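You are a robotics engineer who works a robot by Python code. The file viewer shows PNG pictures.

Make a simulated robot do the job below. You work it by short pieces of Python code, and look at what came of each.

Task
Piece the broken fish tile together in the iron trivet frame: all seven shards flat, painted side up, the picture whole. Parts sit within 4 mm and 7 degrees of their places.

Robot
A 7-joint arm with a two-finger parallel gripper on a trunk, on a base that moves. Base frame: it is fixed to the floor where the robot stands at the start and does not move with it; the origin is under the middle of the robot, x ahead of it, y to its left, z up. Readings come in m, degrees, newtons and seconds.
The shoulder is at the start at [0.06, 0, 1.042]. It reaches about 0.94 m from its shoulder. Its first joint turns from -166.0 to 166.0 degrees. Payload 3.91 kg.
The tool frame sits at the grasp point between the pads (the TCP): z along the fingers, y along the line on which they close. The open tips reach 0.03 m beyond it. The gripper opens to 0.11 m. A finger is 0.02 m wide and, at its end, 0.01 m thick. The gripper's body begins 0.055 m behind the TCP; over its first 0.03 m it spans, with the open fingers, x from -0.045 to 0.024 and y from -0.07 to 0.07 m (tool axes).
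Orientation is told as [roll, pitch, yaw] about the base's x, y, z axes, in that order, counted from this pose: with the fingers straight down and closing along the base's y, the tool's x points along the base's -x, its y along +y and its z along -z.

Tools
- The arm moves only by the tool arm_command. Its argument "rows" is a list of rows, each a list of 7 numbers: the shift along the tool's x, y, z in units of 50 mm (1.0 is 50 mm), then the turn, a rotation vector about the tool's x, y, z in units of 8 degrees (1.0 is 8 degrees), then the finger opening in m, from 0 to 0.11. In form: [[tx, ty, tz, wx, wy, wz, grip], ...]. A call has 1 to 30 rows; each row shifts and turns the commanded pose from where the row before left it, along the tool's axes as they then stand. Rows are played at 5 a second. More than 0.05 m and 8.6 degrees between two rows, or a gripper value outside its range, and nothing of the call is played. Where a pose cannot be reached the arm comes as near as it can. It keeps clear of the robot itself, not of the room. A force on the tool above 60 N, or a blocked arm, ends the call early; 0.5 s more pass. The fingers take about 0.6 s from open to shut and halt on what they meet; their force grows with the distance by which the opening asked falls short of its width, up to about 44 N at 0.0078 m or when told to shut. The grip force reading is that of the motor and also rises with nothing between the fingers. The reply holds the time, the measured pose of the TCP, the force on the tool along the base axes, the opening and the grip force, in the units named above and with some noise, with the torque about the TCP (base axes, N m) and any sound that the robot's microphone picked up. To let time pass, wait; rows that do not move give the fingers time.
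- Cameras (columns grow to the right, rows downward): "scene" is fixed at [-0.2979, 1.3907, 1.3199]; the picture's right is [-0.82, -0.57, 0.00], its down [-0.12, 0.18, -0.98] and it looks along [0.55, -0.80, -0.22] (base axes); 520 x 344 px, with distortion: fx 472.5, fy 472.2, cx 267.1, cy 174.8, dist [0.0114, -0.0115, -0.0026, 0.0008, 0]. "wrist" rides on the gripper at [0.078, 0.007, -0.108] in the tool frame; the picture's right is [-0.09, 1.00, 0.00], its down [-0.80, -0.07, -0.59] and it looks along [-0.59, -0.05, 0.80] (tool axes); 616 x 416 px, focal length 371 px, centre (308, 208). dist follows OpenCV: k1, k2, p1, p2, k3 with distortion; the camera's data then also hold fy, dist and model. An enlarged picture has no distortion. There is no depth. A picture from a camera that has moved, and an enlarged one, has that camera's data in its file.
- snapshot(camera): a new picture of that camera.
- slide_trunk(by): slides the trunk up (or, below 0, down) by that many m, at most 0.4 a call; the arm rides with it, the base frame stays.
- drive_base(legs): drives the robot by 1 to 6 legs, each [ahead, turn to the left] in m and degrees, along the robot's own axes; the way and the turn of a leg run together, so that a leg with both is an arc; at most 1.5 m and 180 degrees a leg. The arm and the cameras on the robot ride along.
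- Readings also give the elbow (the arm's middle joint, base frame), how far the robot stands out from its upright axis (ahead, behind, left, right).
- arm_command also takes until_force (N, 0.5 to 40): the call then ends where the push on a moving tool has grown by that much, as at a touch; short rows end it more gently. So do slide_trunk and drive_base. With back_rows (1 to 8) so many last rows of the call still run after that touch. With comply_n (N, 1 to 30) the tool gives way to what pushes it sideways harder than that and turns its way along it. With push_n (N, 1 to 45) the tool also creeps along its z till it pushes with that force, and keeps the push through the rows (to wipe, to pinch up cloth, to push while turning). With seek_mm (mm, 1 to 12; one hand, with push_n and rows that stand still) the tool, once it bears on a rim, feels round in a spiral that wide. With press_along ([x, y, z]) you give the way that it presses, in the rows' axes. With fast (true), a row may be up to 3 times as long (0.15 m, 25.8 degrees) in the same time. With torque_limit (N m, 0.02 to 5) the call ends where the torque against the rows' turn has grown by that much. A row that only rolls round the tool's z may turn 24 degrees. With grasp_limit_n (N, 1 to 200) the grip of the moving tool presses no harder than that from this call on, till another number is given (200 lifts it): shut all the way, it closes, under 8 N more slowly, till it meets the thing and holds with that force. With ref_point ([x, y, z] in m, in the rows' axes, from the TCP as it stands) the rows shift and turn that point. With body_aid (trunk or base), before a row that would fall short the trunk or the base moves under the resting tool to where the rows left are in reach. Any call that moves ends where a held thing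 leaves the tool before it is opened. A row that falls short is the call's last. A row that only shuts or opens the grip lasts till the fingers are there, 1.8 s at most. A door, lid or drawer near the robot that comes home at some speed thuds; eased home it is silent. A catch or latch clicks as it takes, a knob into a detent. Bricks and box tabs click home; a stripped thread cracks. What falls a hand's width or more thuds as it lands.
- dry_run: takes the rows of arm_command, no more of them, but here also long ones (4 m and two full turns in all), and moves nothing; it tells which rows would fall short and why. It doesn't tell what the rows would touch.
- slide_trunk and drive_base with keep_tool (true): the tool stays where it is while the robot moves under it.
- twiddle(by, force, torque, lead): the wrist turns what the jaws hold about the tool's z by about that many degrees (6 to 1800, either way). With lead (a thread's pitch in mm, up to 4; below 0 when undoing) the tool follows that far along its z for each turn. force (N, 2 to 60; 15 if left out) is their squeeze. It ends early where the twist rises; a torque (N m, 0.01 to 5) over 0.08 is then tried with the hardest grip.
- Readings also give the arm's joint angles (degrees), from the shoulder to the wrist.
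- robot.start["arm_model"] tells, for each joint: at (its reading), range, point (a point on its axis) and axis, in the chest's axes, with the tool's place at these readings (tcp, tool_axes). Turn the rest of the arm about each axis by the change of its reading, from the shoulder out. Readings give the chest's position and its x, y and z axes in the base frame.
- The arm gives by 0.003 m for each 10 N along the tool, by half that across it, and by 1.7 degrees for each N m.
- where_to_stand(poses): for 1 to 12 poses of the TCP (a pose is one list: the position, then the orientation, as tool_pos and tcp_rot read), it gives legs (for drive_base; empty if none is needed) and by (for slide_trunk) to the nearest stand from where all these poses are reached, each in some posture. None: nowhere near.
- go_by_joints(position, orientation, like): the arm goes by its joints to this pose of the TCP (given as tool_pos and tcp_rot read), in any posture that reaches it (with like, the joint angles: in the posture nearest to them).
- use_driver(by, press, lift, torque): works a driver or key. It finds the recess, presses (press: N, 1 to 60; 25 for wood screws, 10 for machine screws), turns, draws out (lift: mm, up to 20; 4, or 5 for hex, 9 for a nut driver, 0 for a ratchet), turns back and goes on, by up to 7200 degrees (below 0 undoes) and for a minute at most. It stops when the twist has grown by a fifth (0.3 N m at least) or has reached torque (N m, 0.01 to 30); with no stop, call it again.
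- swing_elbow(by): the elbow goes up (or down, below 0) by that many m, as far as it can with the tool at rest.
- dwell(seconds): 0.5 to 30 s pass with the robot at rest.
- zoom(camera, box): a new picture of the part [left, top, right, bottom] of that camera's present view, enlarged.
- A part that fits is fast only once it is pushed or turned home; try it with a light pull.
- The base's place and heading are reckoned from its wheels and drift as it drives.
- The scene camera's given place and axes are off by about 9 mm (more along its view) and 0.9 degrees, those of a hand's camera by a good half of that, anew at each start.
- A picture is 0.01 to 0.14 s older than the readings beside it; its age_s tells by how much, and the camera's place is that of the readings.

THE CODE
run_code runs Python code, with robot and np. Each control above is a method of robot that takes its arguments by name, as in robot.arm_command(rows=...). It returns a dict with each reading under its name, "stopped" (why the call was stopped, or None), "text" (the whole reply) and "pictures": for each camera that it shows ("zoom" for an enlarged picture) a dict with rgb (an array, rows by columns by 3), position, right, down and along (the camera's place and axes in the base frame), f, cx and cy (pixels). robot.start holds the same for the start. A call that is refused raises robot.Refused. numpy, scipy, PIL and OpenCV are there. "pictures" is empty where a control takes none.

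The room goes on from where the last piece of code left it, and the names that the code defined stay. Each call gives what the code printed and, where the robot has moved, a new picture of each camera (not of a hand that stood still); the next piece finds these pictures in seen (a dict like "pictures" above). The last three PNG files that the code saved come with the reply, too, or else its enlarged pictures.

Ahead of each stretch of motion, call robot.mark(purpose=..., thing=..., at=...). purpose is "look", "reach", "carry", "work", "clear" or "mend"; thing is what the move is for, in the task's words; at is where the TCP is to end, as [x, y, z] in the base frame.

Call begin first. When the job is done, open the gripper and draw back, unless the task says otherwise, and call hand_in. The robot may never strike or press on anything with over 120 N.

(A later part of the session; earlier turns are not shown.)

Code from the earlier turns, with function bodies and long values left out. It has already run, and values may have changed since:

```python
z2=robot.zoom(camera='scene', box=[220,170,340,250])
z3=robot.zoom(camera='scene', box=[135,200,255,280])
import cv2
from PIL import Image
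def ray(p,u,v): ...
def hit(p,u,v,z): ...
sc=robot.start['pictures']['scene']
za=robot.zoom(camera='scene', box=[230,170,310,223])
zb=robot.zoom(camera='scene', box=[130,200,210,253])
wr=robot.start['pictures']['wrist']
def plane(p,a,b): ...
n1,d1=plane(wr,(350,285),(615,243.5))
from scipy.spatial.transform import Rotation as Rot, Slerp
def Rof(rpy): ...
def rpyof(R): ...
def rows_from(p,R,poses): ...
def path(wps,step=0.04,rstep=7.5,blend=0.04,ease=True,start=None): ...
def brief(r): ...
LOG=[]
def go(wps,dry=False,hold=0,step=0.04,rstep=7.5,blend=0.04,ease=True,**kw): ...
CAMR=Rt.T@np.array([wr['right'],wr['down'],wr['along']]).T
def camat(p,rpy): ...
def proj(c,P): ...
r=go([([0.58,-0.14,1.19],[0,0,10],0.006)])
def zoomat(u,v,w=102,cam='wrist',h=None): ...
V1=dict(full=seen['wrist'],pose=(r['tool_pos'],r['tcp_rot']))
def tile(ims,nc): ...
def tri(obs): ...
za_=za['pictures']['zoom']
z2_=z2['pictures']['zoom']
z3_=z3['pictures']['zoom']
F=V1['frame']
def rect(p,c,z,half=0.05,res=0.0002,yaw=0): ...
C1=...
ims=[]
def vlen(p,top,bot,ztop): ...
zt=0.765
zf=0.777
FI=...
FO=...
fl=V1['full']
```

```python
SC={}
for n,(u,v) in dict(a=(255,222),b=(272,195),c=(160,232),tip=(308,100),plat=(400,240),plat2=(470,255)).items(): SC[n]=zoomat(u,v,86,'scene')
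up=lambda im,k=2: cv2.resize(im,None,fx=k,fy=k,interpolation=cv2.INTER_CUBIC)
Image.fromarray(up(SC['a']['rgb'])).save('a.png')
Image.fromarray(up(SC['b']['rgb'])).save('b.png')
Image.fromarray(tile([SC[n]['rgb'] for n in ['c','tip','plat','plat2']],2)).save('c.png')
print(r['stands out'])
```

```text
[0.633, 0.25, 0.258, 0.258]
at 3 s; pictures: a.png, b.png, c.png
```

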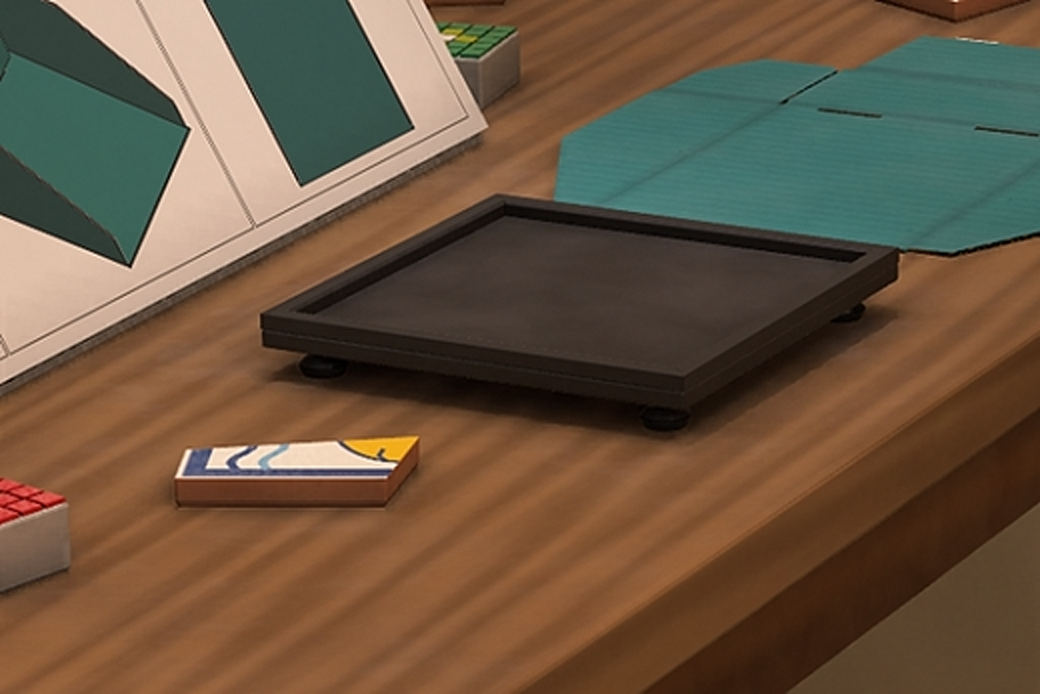

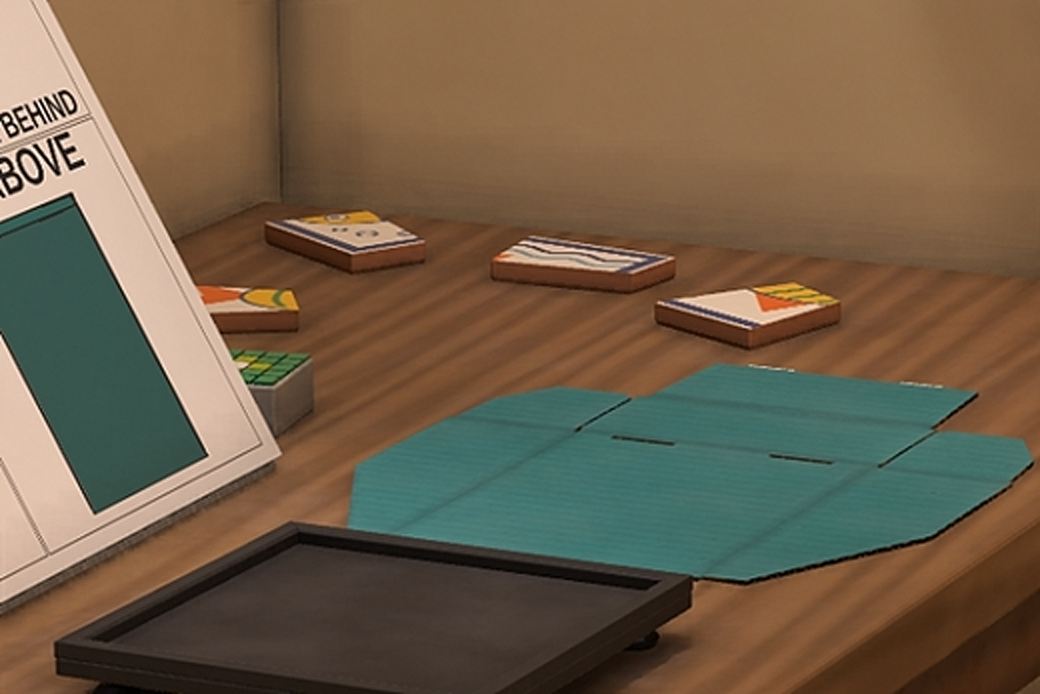

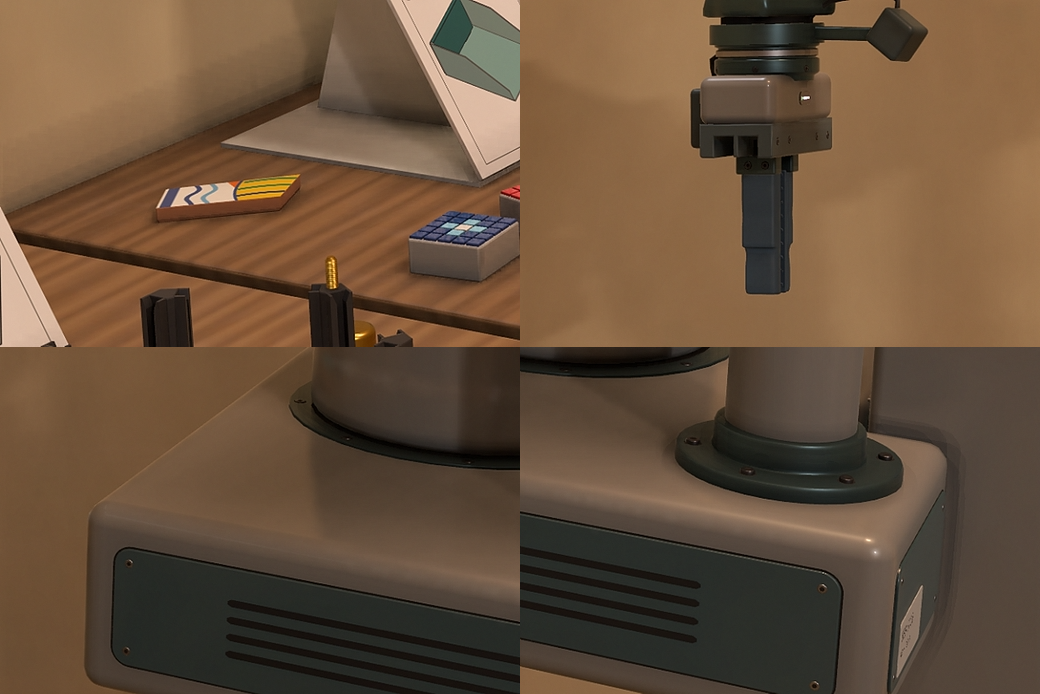

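```python
from scipy.optimize import least_squares
def adj(p,dr,dt,local=True):
    C=np.array([p['right'],p['down'],p['along']]).T; U,_,Vt=np.linalg.svd(C); C=U@Vt
    C2=C@Rot.from_rotvec(dr).as_matrix()
    q=dict(p); q['position']=np.array(p['position'])+C@dt; q['right'],q['down'],q['along']=C2.T
    return q
h=lambda a:(a[0]/2,a[1]/2)
pairs=[('f','fa',(219,133),'a',h((898,247))),('f','fb',(433,125),'a',h((684,378))),('f','fd',(380,299),'a',h((260,314))),('f','fc',(202,314),'a',h((499,194))),
('s','s1',(406,306),'a',h((176,478))),('s','s1',(368,87),'a',h((387,477))),('s','s1',(196,134),'a',h((419,436))),('s','s1',(300,349),'a',h((187,449))),
('s','s5',(416,323),'b',h((655,304))),('s','s5',(439,154),'b',h((749,331))),('s','s5',(207,113),'b',h((840,303))),('s','s5',(176,214),'b',h((793,283))),
('s','s4',(211,117),'b',h((675,257))),('s','s4',(329,126),'b',h((630,276))),('s','s4',(411,296),'b',h((491,263))),('s','s4',(271,311),'b',h((529,236))),
('s','s3',(286,130),'b',h((425,243))),('s','s3',(402,169),'b',h((352,255))),('s','s3',(357,306),'b',h((265,223))),('s','s3',(214,245),'b',h((368,210))),
('s','s6',(282,127),'b',h((298,313))),('s','s6',(209,173),'b',h((292,289))),('s','s2',(415,259),'c',(157,209)),('s','s2',(304,303),'c',(165,188)),('s','s2',(322,134),'c',(289,196))]
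tip1=np.array([0.5807,-0.1398,1.1597])
def res(x):
    o=[]
    for k,w,uv,s,st in pairs:
        P=hit(adj(V1[w],x[0:3],x[3:6]),*uv,x[12] if k=='s' else x[13])
        o+=list((proj(adj(SC[s],x[6:9],x[9:12]),P)[0]-st)/1.0)
    o+=list((proj(adj(SC['tip'],x[6:9],x[9:12]),tip1)[0]-(247,293))/2)
    o+=list((proj(adj(sc,x[6:9],x[9:12]),[0.2505,-0.2425,1.033])[0]-(401,156))/1.0)
    o+=list(x[0:3]/0.006)+list(x[3:6]/0.004)+list(x[6:9]/0.01)+list(x[9:12]/np.array([0.006,0.006,0.012]))
    return np.array(o)
x0=np.zeros(14);x0[12:]=[0.765,0.777]
s_=least_squares(res,x0,loss='soft_l1'); x=s_.x; cov=np.linalg.inv(s_.jac.T@s_.jac)
print(np.round(x,4),np.sqrt(np.diag(cov)).round(4)); print(np.round(res(x),1))
XB=x.copy()
W=lambda p: adj(p,XB[0:3],XB[3:6]); SCN=lambda p: adj(p,XB[6:9],XB[9:12])
zs,zf=XB[12],XB[13]
for n in C1:
    P=np.array([hit(W(V1[n]),u,v,zs) for u,v in C1[n]]); print(n,P.mean(0).round(3),[round(float(1000*np.linalg.norm(P[i]-P[i-1])),1) for i in range(4)])
FI=[hit(W(V1['fa']),249,162,zf),hit(W(V1['fb']),1013-616,157,zf),hit(W(V1['fd']),974-616,689-416,zf),hit(W(V1['fc']),230,703-416,zf)]
print(np.round(FI,4),[round(float(1000*np.linalg.norm(FI[i]-FI[i-1])),1) for i in range(4)])
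zt=zs-0.008
for n,(p,u,v) in dict(wc=(V1['s3'],201,372),edgeA=(V1['ea'],300,195),edgeB=(V1['eb'],300,95),wR=(V1['s4'],0,76),cardA=(V1['full'],525,188)).items(): print(n,hit(W(p),u,v,zt).round(3))
print('wall corner',tri([(W(V1['s3']),150,375),(SCN(SC['b']),140,80)]))
for z in (0.83,0.84,0.85): print(hit(SCN(SC['plat']),88,170,z),hit(SCN(SC['plat2']),357,200,z))
```

```text
[ 0.0022  0.0067  0.0012 -0.     -0.0039  0.0066  0.0158 -0.0014  0.0151
 -0.0012 -0.0011 -0.0038  0.7902  0.802 ] [0.0044 0.0032 0.0027 0.0039 0.0029 0.0024 0.0011 0.003  0.0018 0.0053
 0.0024 0.0103 0.0029 0.0028]
[ 0.2  0.3 -0.3 -0.8  0.4  0.  -1.2  0.1  0.4 -0.2 -0.5  0.5  0.5  0.4
  0.3  0.4  0.1 -0.4  0.2 -0.7  0.1 -0.5  0.   0.5 -0.2  0.8  0.6 -0.8
  0.1 -1.3  0.7  0.6 -0.1 -0.1  0.  -0.4 -0.4  0.3 -0.1  1.1 -0.3 -1.
 -0.5  1.3 -0.1 -1.4  1.6  1.  -8.4 -0.3  0.   0.1 -0.2  0.8  0.4  1.1
  0.2 -0.  -1.   1.6  1.6 -0.1  1.5 -0.2 -0.2 -0.3]
s1 [0.691 0.156 0.79 ] [68.1, 37.8, 60.4, 24.9]
s2 [0.912 0.344 0.79 ] [39.3, 68.1, 32.1, 42.1]
s3 [ 1.036 -0.46   0.79 ] [62.0, 34.5, 68.5, 46.3]
s4 [ 0.931 -0.472  0.79 ] [70.7, 31.5, 61.6, 43.1]
s5 [ 0.828 -0.441  0.79 ] [34.8, 55.9, 55.9, 61.9]
s6 [ 1.012 -0.339  0.79 ] [32.0, 60.7, 49.8, 53.6]
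[[ 0.6398 -0.0771  0.802 ]
 [ 0.6248  0.0561  0.802 ]
 [ 0.7567  0.071   0.802 ]
 [ 0.7719 -0.0614  0.802 ]] [133.0, 134.1, 132.7, 133.2]
wc [ 1.123 -0.519  0.782]
edgeA [ 0.618 -0.335  0.782]
edgeB [0.562 0.098 0.782]
wR [ 0.894 -0.549  0.782]
cardA [0.804 0.24  0.782]
wall corner (array([ 1.1153, -0.5257,  0.7965]), array([0.0048, 0.0048]))
[0.21807383 0.0909584  0.83      ] [-0.10069246  0.07892568  0.83      ]
[0.20756289 0.11745578 0.84      ] [-0.1047223   0.10566771  0.84      ]
[0.19705195 0.14395317 0.85      ] [-0.10875214  0.13240974  0.85      ]
at 3 s; pictures: none, as the robot has not moved
```

```python
T=np.array([[0.99,-0.24,.79],[1.036,-0.46,.79],[0.931,-0.472,.79],[0.828,-0.441,.79],[1.012,-0.339,.79]])
for yaw in (-10,-15,-20): print(proj(camat([0.66,-0.26,1.10],[0,0,yaw]),T).round().tolist())
_=go([([0.66,-0.26,1.10],[0,0,-16],0.10)],dry=True)
```

```text
[[376.0, 249.0], [252.0, 294.0], [221.0, 251.0], [212.0, 193.0], [317.0, 271.0]]
[[395.0, 244.0], [273.0, 296.0], [240.0, 256.0], [227.0, 200.0], [337.0, 270.0]]
[[413.0, 238.0], [295.0, 298.0], [259.0, 260.0], [242.0, 205.0], [357.0, 267.0]]
6 rows
every row is in reach
at 3 s; pictures: scene, wrist
```

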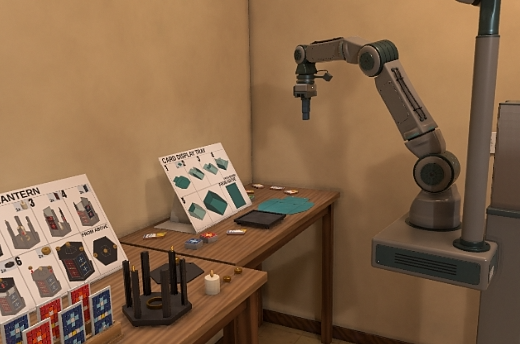

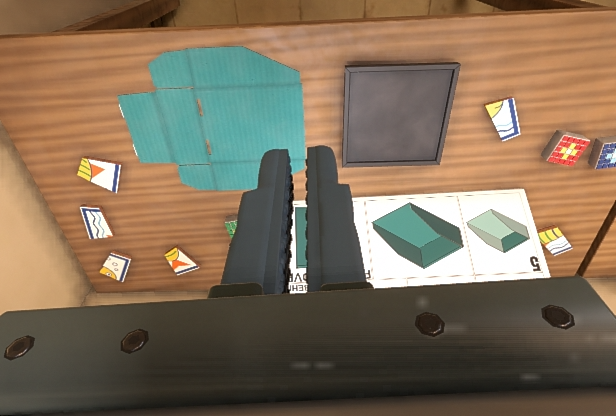

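```python
tp,te=[0.68,-0.27,1.10],[0,-6,-14]
print(proj(camat(tp,te),T).round().tolist())
robot.mark(purpose='reach',thing='shards in the right corner of the table',at=tp)
r=go([(tp,te,0.10)])
```

```text
[[393.0, 205.0], [269.0, 256.0], [235.0, 215.0], [220.0, 157.0], [333.0, 230.0]]
{'stopped': None, 'time_s': 4.6, 'tool_pos': [0.681, -0.2696, 1.1032], 'tcp_rot': [-0.1, -5.9, -13.8], 'wrist_force': [0.0, 0.4, -0.3], 'gripper_width': 0.1001, 'finger_force': 0.1, 'joint angles': [12.9, 49.8, -29.8, 42.9, 24.1, 85.7, -18.9], 'elbow': [0.3579, -0.0886, 1.2636]}
at 5 s; pictures: scene, wrist
```

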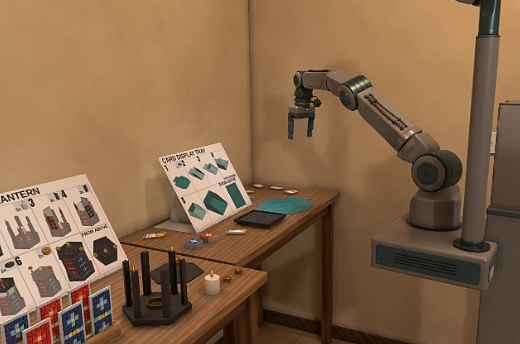

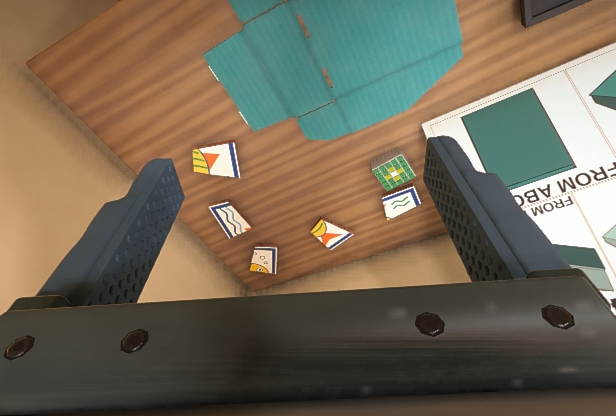

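```python
V2=dict(full=seen['wrist'],pose=(r['tool_pos'],r['tcp_rot']))
for n,(u,v) in dict(s7=(398,192),s3=(263,262),s4=(229,220),s5=(216,160),s6=(332,233),fr=(560,30),tl=(160,180),tr=(445,160)).items(): V2[n]=zoomat(u,v)
Image.fromarray(tile([V2[n]['rgb'] for n in ['s7','s3','s4','s5']],2)).save('a.png')
Image.fromarray(tile([V2[n]['rgb'] for n in ['s6','fr','tl','tr']],2)).save('b.png')
print(r['text'])
```

```text
time_s: 4.6
tool_pos: [0.681, -0.2696, 1.1032]
tcp_rot: [-0.1, -5.9, -13.8]
wrist_force: [0.0, 0.4, -0.3]
torque: [-0.01, -0.01, 0.0]
gripper_width: 0.1001
finger_force: 0.1
joint angles: [12.9, 49.8, -29.8, 42.9, 24.1, 85.7, -18.9]
elbow: [0.3579, -0.0886, 1.2636]
joints allow a turn about the tool's z of: [200.0, -160.0]
trunk travel left (down, up): [-0.487, 0.123]
robot x, y, heading: [0.0001, -0.0002, -0.0]
stands out: [0.723, 0.25, 0.258, 0.335]
chest position: [0.0004, -0.0011, 1.043]
chest axes: [[1.0, -0.0001, -0.0001], [0.0001, 1.0, -0.0001], [0.0001, 0.0001, 1.0]]
at 5 s; pictures: a.png, b.png
```

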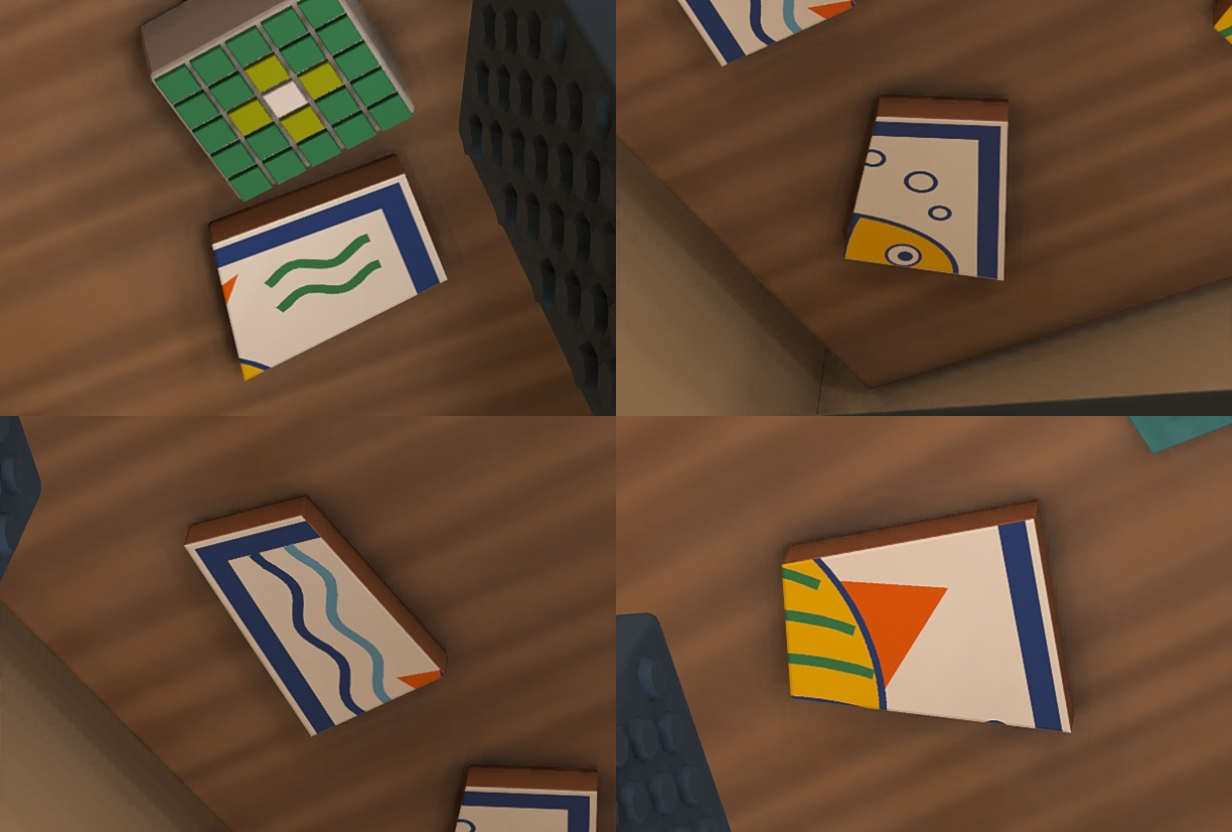

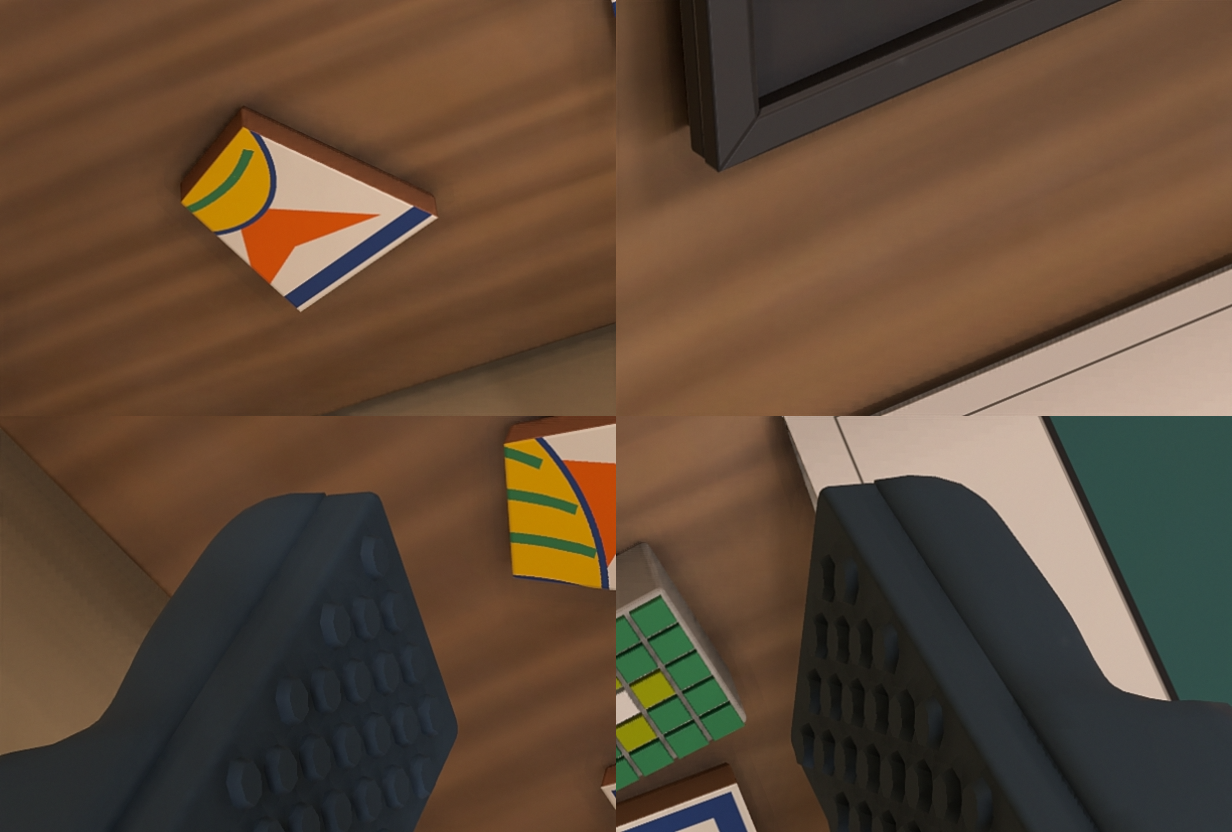

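```python
from scipy.ndimage import map_coordinates, gaussian_filter
def samp(im,P):
    return np.stack([map_coordinates(im[...,c],[P[...,1]-0.5,P[...,0]-0.5],order=1,mode='nearest') for c in range(3)],-1)
def edgepts(p,a,b,w=5,t0=0.08,t1=0.92,minc=25,n=40):
    """points on the colour step nearest the segment a-b (continuous pixel coords)"""
    im=p.get('_f')
    if im is None: im=p['_f']=gaussian_filter(p['rgb'].astype(float),(0.6,0.6,0))
    a=np.array(a,float);b=np.array(b,float);d=(b-a)/np.linalg.norm(b-a);nn=np.array([-d[1],d[0]])
    s=np.arange(-w-1.5,w+1.51,0.25); out=[]
    H,W_=im.shape[:2]
    for t in np.linspace(t0,t1,n):
        c=a+t*(b-a)
        if not(w+2<c[0]<W_-w-2 and w+2<c[1]<H-w-2): continue
        pr=np.mean([samp(im,c+k*d+s[:,None]*nn) for k in (-1,0,1)],0)
        g=np.linalg.norm(pr[8:]-pr[:-8],axis=1); ss=s[4:-4]
        i=int(np.argmax(g))
        if g[i]<minc*0.5 or i in(0,len(g)-1): continue
        lo=max(0,i-6);hi=min(len(g),i+7); ww=np.clip(g[lo:hi]-0.6*g[i],0,None)
        out.append(c+nn*(ww@ss[lo:hi])/ww.sum())
    return np.array(out).reshape(-1,2)
def fitline(P,tol=0.7):
    best=None; rs=np.random.RandomState(0)
    for _ in range(80):
        i,j=rs.choice(len(P),2,replace=False); d=P[j]-P[i]; d/=np.linalg.norm(d)+1e-9; e=np.abs((P-P[i])@[-d[1],d[0]])
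        sc_=np.sum(np.clip(1-(e/tol)**2,0,None))
        if best is None or sc_>best[0]: best=(sc_,e<tol*1.3)
    Q=P[best[1]]; c=Q.mean(0); d=np.linalg.svd(Q-c)[2][0]
    return c,d,Q
def isect(l1,l2):
    t=np.linalg.solve(np.c_[l1[1],-l2[1]],l2[0]-l1[0]); return l1[0]+t[0]*l1[1]
def quad(p,C,w=4,rng=None,verbose=False):
    C=np.array(C,float)
    for it in range(2):
        Ls=[]
        for i in range(4):
            t0,t1=(rng or {}).get(i,(0.06,0.94))
            Ls.append(fitline(edgepts(p,C[i],C[(i+1)%4],w if it==0 else 2.5,t0,t1)))
        C=np.array([isect(Ls[i-1],Ls[i]) for i in range(4)])
    if verbose: print([len(l[2]) for l in Ls])
    return C
def draw(p,polys,k=1,col=(0,255,0)):
    im=cv2.resize(p['rgb'],None,fx=k,fy=k,interpolation=cv2.INTER_CUBIC) if k!=1 else p['rgb'].copy()
    for C in polys: cv2.polylines(im,[np.round((np.array(C)*k-0.5)*16).astype(np.int32)],True,col,1,cv2.LINE_AA,4)
    return im
Q1=dict(s1=[(300,349),(406,306),(368,87),(196,134)],s2=[(304,303),(415,259),(322,134),(188,176)],s3=[(214,245),(357,306),(402,169),(286,130)],
 s4=[(211,117),(271,311),(411,296),(329,126)],s5=[(207,113),(176,214),(416,323),(439,154)],s6=[(420,249),(282,127),(209,173),(286,293)])
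Q2=dict(s3=[(229,259),(388,280),(391,121),(260,117)],s4=[(185,129),(311,320),(445,260),(303,99)],s5=[(166,148),(175,281),(455,317),(418,103)],s6=[(438,217),(245,127),(182,203),(301,311)],s7=[(212,246),(245,380),(447,280),(404,175)])
ims=[]
for n in Q1: Q1[n]=quad(V1[n],Q1[n],rng={2:(0.05,0.8),3:(0.3,0.95)} if n=='s2' else None,verbose=True); ims.append(draw(V1[n],[Q1[n]])[50:400,130:480])
for n in Q2: Q2[n]=quad(V2[n],Q2[n],verbose=True); ims.append(draw(V2[n],[Q2[n]])[50:400,130:480])
Image.fromarray(tile(ims,4)).save('a.png')
for n in Q2:
    if n in Q1: print(n,[ (tri([(W(V1[n]),*Q1[n][i]),(W(V2[n]),*Q2[n][i])])) for i in (0,2)])
```

```text
Traceback (most recent call last):
  File "code17", line 50, in <module>
    for n in Q1: Q1[n]=quad(V1[n],Q1[n],rng={2:(0.05,0.8),3:(0.3,0.95)} if n=='s2' else None,verbose=True); ims.append(draw(V1[n],[Q1[n]])[50:400,130:480])
                       ~~~~^^^^^^^^^^^^^^^^^^^^^^^^^^^^^^^^^^^^^^^^^^^^^^^^^^^^^^^^^^^^^^^^^^^^^^^^^^^^^^^
  File "code17", line 38, in quad
    Ls.append(fitline(edgepts(p,C[i],C[(i+1)%4],w if it==0 else 2.5,t0,t1)))
              ~~~~~~~^^^^^^^^^^^^^^^^^^^^^^^^^^^^^^^^^^^^^^^^^^^^^^^^^^^^^^
  File "code17", line 25, in fitline
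    i,j=rs.choice(len(P),2,replace=False); d=P[j]-P[i]; d/=np.linalg.norm(d)+1e-9; e=np.abs((P-P[i])@[-d[1],d[0]])
        ~~~~~~~~~^^^^^^^^^^^^^^^^^^^^^^^^
ValueError: Cannot take a larger sample than population when 'replace=False'
at 5 s; pictures: none, as the robot has not moved
```

```python
def edgepts(p,a,b,w=5,t0=0.08,t1=0.92,minc=32,n=40,mode='outer'):
    im=p.get('_f')
    if im is None: im=p['_f']=gaussian_filter(p['rgb'].astype(float),(0.6,0.6,0))
    a=np.array(a,float);b=np.array(b,float);d=(b-a)/np.linalg.norm(b-a);nn=np.array([-d[1],d[0]])
    s=np.arange(-w-2.5,w+2.51,0.25); out=[]
    H,W_=im.shape[:2]
    for t in np.linspace(t0,t1,n):
        c=a+t*(b-a)
        if not(4<c[0]<W_-4 and 4<c[1]<H-4): continue
        pr=np.mean([samp(im,c+k*d+s[:,None]*nn) for k in (-1,0,1)],0)
        g=np.linalg.norm(pr[8:]-pr[:-8],axis=1); ss=s[4:-4]
        pk=[i for i in range(1,len(g)-1) if g[i]>=g[i-1] and g[i]>g[i+1] and g[i]>max(minc,0.4*g.max())]
        if not pk: continue
        i=pk[-1] if mode=='outer' else (pk[0] if mode=='inner' else max(pk,key=lambda k:g[k]))
        lo=max(0,i-5);hi=min(len(g),i+6); ww=np.clip(g[lo:hi]-0.7*g[i],0,None)
        out.append(c+nn*(ww@ss[lo:hi])/ww.sum())
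    return np.array(out).reshape(-1,2)
def quad(p,C,w=4,rng=None,verbose=False,minc=32,mode='outer'):
    C=np.array(C,float)
    for it in range(2):
        Ls=[]
        for i in range(4):
            t0,t1=(rng or {}).get(i,(0.06,0.94))
            P=edgepts(p,C[i],C[(i+1)%4],w if it==0 else 2,t0,t1,minc,mode=mode)
            if len(P)<4:
                d=C[(i+1)%4]-C[i]; Ls.append((C[i],d/np.linalg.norm(d),P))
            else: Ls.append(fitline(P))
        C=np.array([isect(Ls[i-1],Ls[i]) for i in range(4)])
    if verbose: print([len(l[2]) for l in Ls])
    return C
Q1=dict(s1=[(300,349),(406,306),(368,87),(196,134)],s2=[(304,303),(415,259),(322,134),(188,176)],s3=[(214,245),(357,306),(402,169),(286,130)],
 s4=[(211,117),(271,311),(411,296),(329,126)],s5=[(207,113),(176,214),(416,323),(439,154)],s6=[(420,249),(282,127),(209,173),(286,293)])
ims=[]
for n in Q1: Q1[n]=quad(V1[n],Q1[n],rng={2:(0.05,0.8),3:(0.3,0.95)} if n=='s2' else None,verbose=True); ims.append(draw(V1[n],[Q1[n]])[50:400,130:480])
for n in Q2: Q2[n]=quad(V2[n],Q2[n],verbose=True); ims.append(draw(V2[n],[Q2[n]])[50:400,130:480])
Image.fromarray(tile(ims,4)).save('a.png')
for n in Q2:
    if n in Q1: print(n,[ (tri([(W(V1[n]),*Q1[n][i]),(W(V2[n]),*Q2[n][i])])) for i in (0,2)])
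```

```text
[40, 40, 40, 39]
[40, 40, 40, 38]
[33, 40, 40, 24]
[40, 37, 38, 40]
[32, 28, 40, 38]
[39, 40, 36, 40]
[36, 40, 40, 26]
[40, 33, 40, 40]
[36, 28, 40, 39]
[39, 40, 37, 40]
[39, 38, 40, 40]
s3 [(array([ 1.0778, -0.5116,  0.7665]), array([0., 0.])), (array([ 1.0304, -0.4382,  0.7733]), array([0.0001, 0.0001]))]
s4 [(array([ 0.9087, -0.4999,  0.7753]), array([0.0006, 0.0006])), (array([ 0.976 , -0.4598,  0.7715]), array([0.0003, 0.0003]))]
s5 [(array([ 0.806 , -0.4641,  0.7859]), array([0.0006, 0.0006])), (array([ 0.8717, -0.4286,  0.7797]), array([0.0005, 0.0005]))]
s6 [(array([ 1.0356, -0.3068,  0.7799]), array([0., 0.])), (array([ 1.0092, -0.3705,  0.7779]), array([0.0001, 0.0001]))]
at 5 s; pictures: a.png
```

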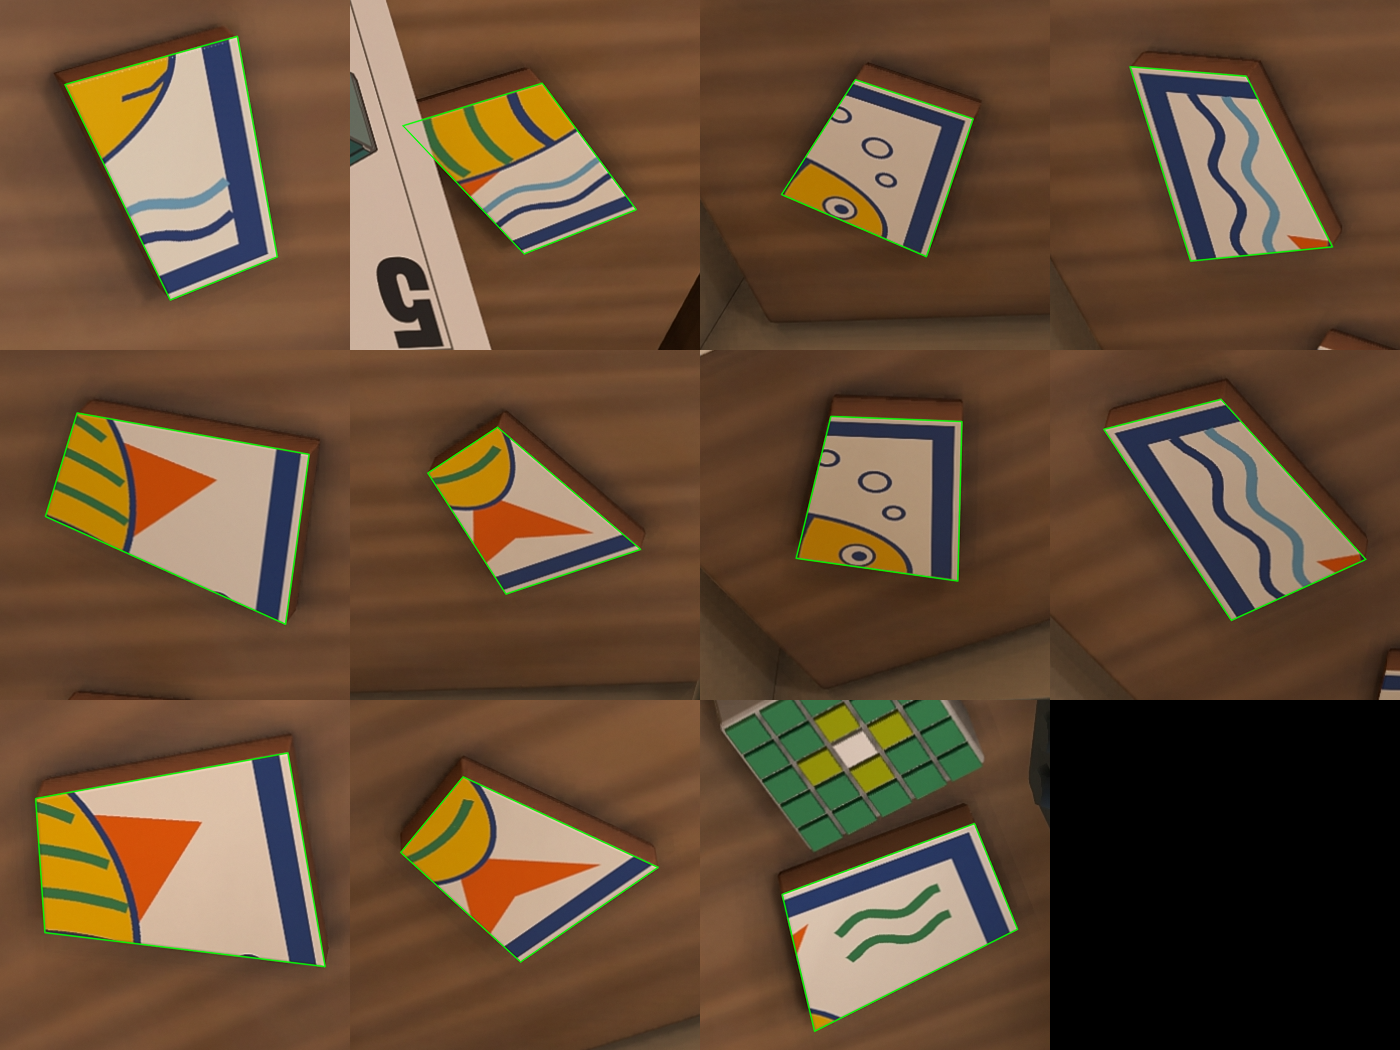

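```python
for p,(tp_,te_) in [(wr,(robot.start['tool_pos'],robot.start['tcp_rot'])),(V1['full'],V1['pose']),(V2['full'],V2['pose'])]:
    R=Rof(te_); C=np.array([p['right'],p['down'],p['along']]).T
    print((R.T@(p['position']-tp_)).round(4), Rot.from_matrix(CAMR.T@R.T@C).as_rotvec(degrees=True).round(3))
AM=robot.start['arm_model']
def fk(q,chest,axes=np.eye(3),all_=False):
    T=np.eye(4); pts=[]
    for i in range(7):
        pts.append((T@np.r_[AM['point'][i],1])[:3])
        a=np.array(AM['axis'][i]); a=a/np.linalg.norm(a); Rr=Rot.from_rotvec(a*np.radians(q[i]-AM['at'][i])).as_matrix(); pp=np.array(AM['point'][i])
        M=np.eye(4); M[:3,:3]=Rr; M[:3,3]=pp-Rr@pp; T=T@M
    A=np.array(axes).T
    P=A@(T@np.r_[AM['tcp'],1])[:3]+chest; R=A@T[:3,:3]@np.array(AM['tool_axes']).T
    return (P,R,[A@x+chest for x in pts]) if all_ else (P,R)
for q in [robot.start]+LOG:
    P,R=fk(q['joint angles'],np.array(q['chest position']),q['chest axes']); print(P.round(4),rpyof(R).round(2),q['tool_pos'],q['tcp_rot'])
```

```text
[ 0.0761  0.0063 -0.1097] [-0.  0. -0.]
[ 0.0778  0.0067 -0.1089] [-0.055 -0.109 -0.047]
[ 0.0774  0.0065 -0.1069] [ 0.059 -0.078  0.038]
[ 0.2513 -0.2436  1.0646] [0.04 0.07 0.02] [0.2505, -0.2425, 1.0631] [0.0, 0.0, 0.0]
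[ 0.5814 -0.1406  1.191 ] [0.01 0.29 9.76] [0.5809, -0.1393, 1.1893] [0.0, 0.3, 9.9]
[ 0.6814 -0.2708  1.1018] [ -0.11  -5.81 -13.83] [0.681, -0.2696, 1.1032] [-0.1, -5.9, -13.8]
at 5 s; pictures: none, as the robot has not moved
```

```python
for p,q in zip([wr,V1['full'],V2['full']],[robot.start]+LOG):
    P,R=fk(q['joint angles'],np.array(q['chest position']),q['chest axes']); C=np.array([p['right'],p['down'],p['along']]).T
    print((R.T@(p['position']-P)).round(4), Rot.from_matrix(CAMR.T@R.T@C).as_rotvec(degrees=True).round(3))
# joint fit
names=['s1','s2','s3','s4','s5','s6','s7']
sobs={('s1',1):('a',h((176,478))),('s1',2):('a',h((387,477))),('s1',3):('a',h((419,436))),('s1',0):('a',h((187,449))),
('s5',2):('b',h((655,304))),('s5',3):('b',h((749,331))),('s5',0):('b',h((840,303))),('s5',1):('b',h((793,283))),
('s4',0):('b',h((675,257))),('s4',3):('b',h((630,276))),('s4',2):('b',h((491,263))),('s4',1):('b',h((529,236))),
('s3',3):('b',h((425,243))),('s3',2):('b',h((352,255))),('s3',1):('b',h((265,223))),('s3',0):('b',h((368,210))),
('s6',1):('b',h((298,313))),('s6',2):('b',h((292,289))),('s2',1):('c',(157,209)),('s2',0):('c',(165,188)),('s2',3):('c',(300,175))}
fobs=[('fa',(219,133),h((898,247))),('fb',(433,125),h((684,378))),('fd',(380,299),h((260,314))),('fc',(202,314),h((499,194)))]
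def res2(x):
    o=[]; w1=lambda p: adj(p,x[0:3]+x[14:17],x[3:6]+x[17:20]); w2=lambda p: adj(p,x[0:3]+x[20:23],x[3:6]+x[23:26]); s=lambda p: adj(p,x[6:9],x[9:12])
    for n in Q1:
        c1=w1(V1[n]); P=np.array([hit(c1,*uv,x[12]) for uv in Q1[n]])
        if n in Q2: o+=list((proj(w2(V2[n]),P)-Q2[n]).ravel()/0.7)
        for i in range(4):
            if (n,i) in sobs: o+=list((proj(s(SC[sobs[n,i][0]]),P[i])[0]-sobs[n,i][1])/1.0)
    Pf=[hit(w1(V1[k]),*uv,x[13]) for k,uv,_ in fobs]
    for P,(k,uv,st) in zip(Pf,fobs): o+=list(proj(s(SC['a']),P)[0]-st)
    o+=list((proj(w2(V2['fr']),Pf[3])[0]-(104,170.5))/1.0)
    L=[np.linalg.norm(Pf[i]-Pf[i-1]) for i in range(4)]; o+=list((L-np.mean(L))/0.0003)+[(np.linalg.norm(Pf[0]-Pf[2])-np.linalg.norm(Pf[1]-Pf[3]))/0.0004]
    o+=list((proj(s(SC['tip']),tip1+[0,0,0.001])[0]-(247,293))/2)
    o+=list((proj(s(sc),[0.251,-0.243,1.0345])[0]-(401,156))/1.0)
    o+=list(x[0:3]/0.006)+list(x[3:6]/0.004)+list(x[6:9]/0.01)+list(x[9:12]/np.array([0.006,0.006,0.012]))
    o+=list(x[14:17]/0.0003)+list(x[17:20]/0.0003)+list(x[20:23]/0.0003)+list(x[23:26]/0.0003)
    return np.array(o)
s_=least_squares(res2,np.r_[XB,np.zeros(12)],loss='soft_l1',x_scale=0.001); x=s_.x; cov=np.linalg.inv(s_.jac.T@s_.jac)
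print(np.round(x,4),np.sqrt(np.diag(cov)).round(4)); print(np.round(res2(x),1))
```

```text
[ 0.077   0.0075 -0.1081] [-0.069 -0.041 -0.004]
[ 0.078   0.0079 -0.1072] [-0.05  -0.032 -0.166]
[ 0.0781  0.0075 -0.1083] [-0.028 -0.042  0.021]
[-6.000e-04  5.400e-03  1.800e-03  1.900e-03 -5.500e-03  4.500e-03
  1.590e-02 -7.000e-04  1.550e-02 -2.900e-03 -1.000e-03 -1.220e-02
  7.899e-01  8.018e-01  1.000e-04 -2.000e-04  3.000e-04 -1.000e-04
 -0.000e+00  0.000e+00 -1.000e-04  2.000e-04 -3.000e-04  1.000e-04
 -0.000e+00 -0.000e+00] [0.002  0.0022 0.0027 0.0018 0.0017 0.0016 0.001  0.003  0.0018 0.0054
 0.0021 0.008  0.0019 0.0019 0.0003 0.0004 0.0005 0.0003 0.0003 0.0003
 0.0003 0.0004 0.0004 0.0003 0.0003 0.0003]
[-0.1  0.4 -0.2 -0.1  0.   0.5  0.7  0.3  0.4  1.1 -1.4 -1.1  0.2 -0.8
  0.5  0.   0.5  0.3  0.2  0.4  0.3  0.1  0.4  0.9 -0.8  0.1 -0.2 -0.2
  0.  -0.1  0.1 -0.   0.4 -0.1  0.3  0.  -0.  -0.   0.2  0.9  0.7  0.6
 -0.4 -1.2  1.  -0.9 -0.1  0.1  0.   0.  -0.1  0.1 -0.4 -0.3  0.2 -0.3
 -0.5  0.4 -0.1 -0.4  0.2 -0.6  0.   0.2 -0.1 -0.2 -0.2  0.3 -0.1  0.
  0.4 -1.3 -0.5  1.3  0.3  0.4 -0.2 -0.9  0.6  0.1 -1.1  0.2 -0.6 -0.9
  0.   0.1  0.  -0.1  1.8 -0.3  0.1 -0.8  0.5 -0.1  0.9  0.3  0.5 -1.4
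  1.1  1.6 -0.1  1.6 -0.5 -0.2 -1.   0.3 -0.7  1.1 -0.3 -0.1  0.1 -0.3
  0.8 -1.   0.3 -0.  -0.1]
at 5 s; pictures: none, as the robot has not moved
```

```python
XB=x.copy(); zs,zf=XB[12],XB[13]
def polyw(p,Q,z): return np.array([hit(W(p),*uv,z)[:2] for uv in Q])
def rigid(A,B):
    """angle,t with R(a)A+t=B"""
    a0=A-A.mean(0); b0=B-B.mean(0); a=np.arctan2(np.sum(a0[:,0]*b0[:,1]-a0[:,1]*b0[:,0]),np.sum(a0*b0))
    return a,B.mean(0)-R2(a)@A.mean(0)
def R2(a): return np.array([[np.cos(a),-np.sin(a)],[np.sin(a),np.cos(a)]])
WP={}
for n in names:
    L=[polyw(V[n],Q[n],zs) for V,Q in ((V1,Q1),(V2,Q2)) if n in Q]; WP[n]=np.mean(L,0)
def assemble(WP):
    loc={}
    for n in names:
        P=WP[n]*1000; e={'s1':P[1]-P[0],'s2':P[1]-P[0],'s4':P[1]-P[0],'s3':P[2]-P[3],'s5':P[2]-P[3],'s7':P[2]-P[3]}.get(n)
        a=np.arctan2(e[1],e[0]) if e is not None else np.arctan2(*(P[3]-P[0])[::-1])-np.pi/2
        loc[n]=(P-P.mean(0))@R2(a)
    init=dict(s1=(48,-33),s2=(12,-32),s3=(44,32),s4=(-32,-46),s5=(0,37),s6=(-37,-5),s7=(-42,40))
    # (shard, edge, other shard, vertices of it that lie along that edge's line)
    adjs=[('s1',3,'s2',(1,2)),('s1',2,'s3',(0,1)),('s3',3,'s5',(1,2)),('s2',3,'s4',(1,2)),('s4',2,'s6',(0,1)),('s6',2,'s7',(0,1)),('s5',3,'s7',(1,2)),('s2',3,'s6',(1,)),('s2',2,'s5',(1,)),('s2',2,'s3',(0,))]
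    bord=[('s1',(0,1),1,-1),('s1',(1,2),0,1),('s2',(0,1),1,-1),('s4',(0,1),1,-1),('s4',(0,3),0,-1),('s6',(0,3),0,-1),('s7',(0,3),0,-1),('s7',(2,3),1,1),('s5',(2,3),1,1),('s3',(2,3),1,1),('s3',(1,2),0,1)]
    def polys(y): return {n:loc[n]@R2(y[3*i+2]).T+y[3*i:3*i+2] for i,n in enumerate(names)}
    def rs(y,adjs=adjs[:7]):
        P=polys(y); o=[]
        for a,e,b,vs in adjs:
            d=P[a][(e+1)%4]-P[a][e]; nn=np.array([d[1],-d[0]])/np.linalg.norm(d)
            o+=[(P[b][v]-P[a][e])@nn-y[22] for v in vs]
        for a,vs,ax,sg in bord: o+=[P[a][v][ax]*sg-y[21]/2 for v in vs]
        return np.array(o)
    y0=np.r_[np.ravel([[*init[n],0] for n in names]),130,0.5]
    s=least_squares(rs,y0); print('size,gap',s.x[21:],'res',np.round(rs(s.x,adjs),2))
    return polys(s.x)
TP=assemble(WP)
for n in names: print(n,TP[n].round(1).tolist())
def render_tile(TP,src,k=6):
    N=int(140*k); g=(np.arange(N)+0.5)/k-70; X,Y=np.meshgrid(g,-g); out=np.zeros((N,N,3),np.uint8)
    for n in names:
        p,Q=src[n]; Hm=cv2.getPerspectiveTransform(TP[n].astype(np.float32),np.array(Q,np.float32))
        uv=cv2.perspectiveTransform(np.dstack([X,Y]).astype(np.float32),Hm); im=cv2.remap(p['rgb'],uv[...,0]-0.5,uv[...,1]-0.5,cv2.INTER_CUBIC)
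        m=np.zeros((N,N),np.uint8); cv2.fillPoly(m,[np.round(np.c_[(TP[n][:,0]+70)*k-0.5,(70-TP[n][:,1])*k-0.5]*16).astype(np.int32)],1,8,4); out[m>0]=im[m>0]
    return out
Image.fromarray(render_tile(TP,{n:((V2[n],Q2[n]) if n in Q2 else (V1[n],Q1[n])) for n in names})).save('a.png')
# finger check
CAMp=np.array([0.0777,0.0072,-0.1081])
def toolpose(p):
    C=np.array([p['right'],p['down'],p['along']]).T; U,_,Vt=np.linalg.svd(C@CAMR.T); R=U@Vt
    return p['position']-R@CAMp,R
ims=[]
for p,g in [(V2['tl'],0.1001),(V2['tr'],0.1001),(V1['tips'],0.0061)]:
    P,R=toolpose(p); pl=[]
    for sg in (-1,1): pl.append(proj(W(p),P+np.array([[0.01,sg*g/2,0.03],[-0.01,sg*g/2,0.03],[-0.01,sg*g/2,0],[0.01,sg*g/2,0]])@R.T))
    ims.append(draw(p,pl))
Image.fromarray(tile(ims,2)).save('b.png')
```

```text
size,gap [132.81023114   1.82519646] res [-0.   -0.01  0.03 -0.03 -0.01 -0.01 -0.04  0.02  0.1  -0.06  0.05 -0.01
 -0.05  0.03 -0.13  0.26 -0.18  0.   -0.01 -0.03  0.04  0.05 -0.05 -0.11
  0.07  0.    0.02 -0.07  0.06  0.05 -0.01 -0.02 -0.02  0.04 -0.03 -0.03
  0.03  0.05 -0.03]
s1 [[41.1, -66.4], [66.4, -66.4], [66.4, -5.2], [29.0, 1.2]]
s2 [[6.8, -66.5], [39.3, -66.4], [27.0, 1.8], [-10.7, 7.9]]
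s3 [[20.0, 4.6], [66.5, -3.3], [66.4, 66.4], [31.2, 66.4]]
s4 [[-66.4, -66.3], [4.9, -66.5], [-5.1, -23.9], [-66.4, -35.1]]
s5 [[-17.1, 11.2], [18.3, 5.3], [29.3, 66.4], [-27.2, 66.4]]
s6 [[-66.3, -33.2], [-5.4, -22.2], [-12.7, 8.3], [-66.5, 17.3]]
s7 [[-66.5, 19.2], [-19.0, 11.2], [-29.1, 66.4], [-66.4, 66.4]]
at 5 s; pictures: a.png, b.png
```

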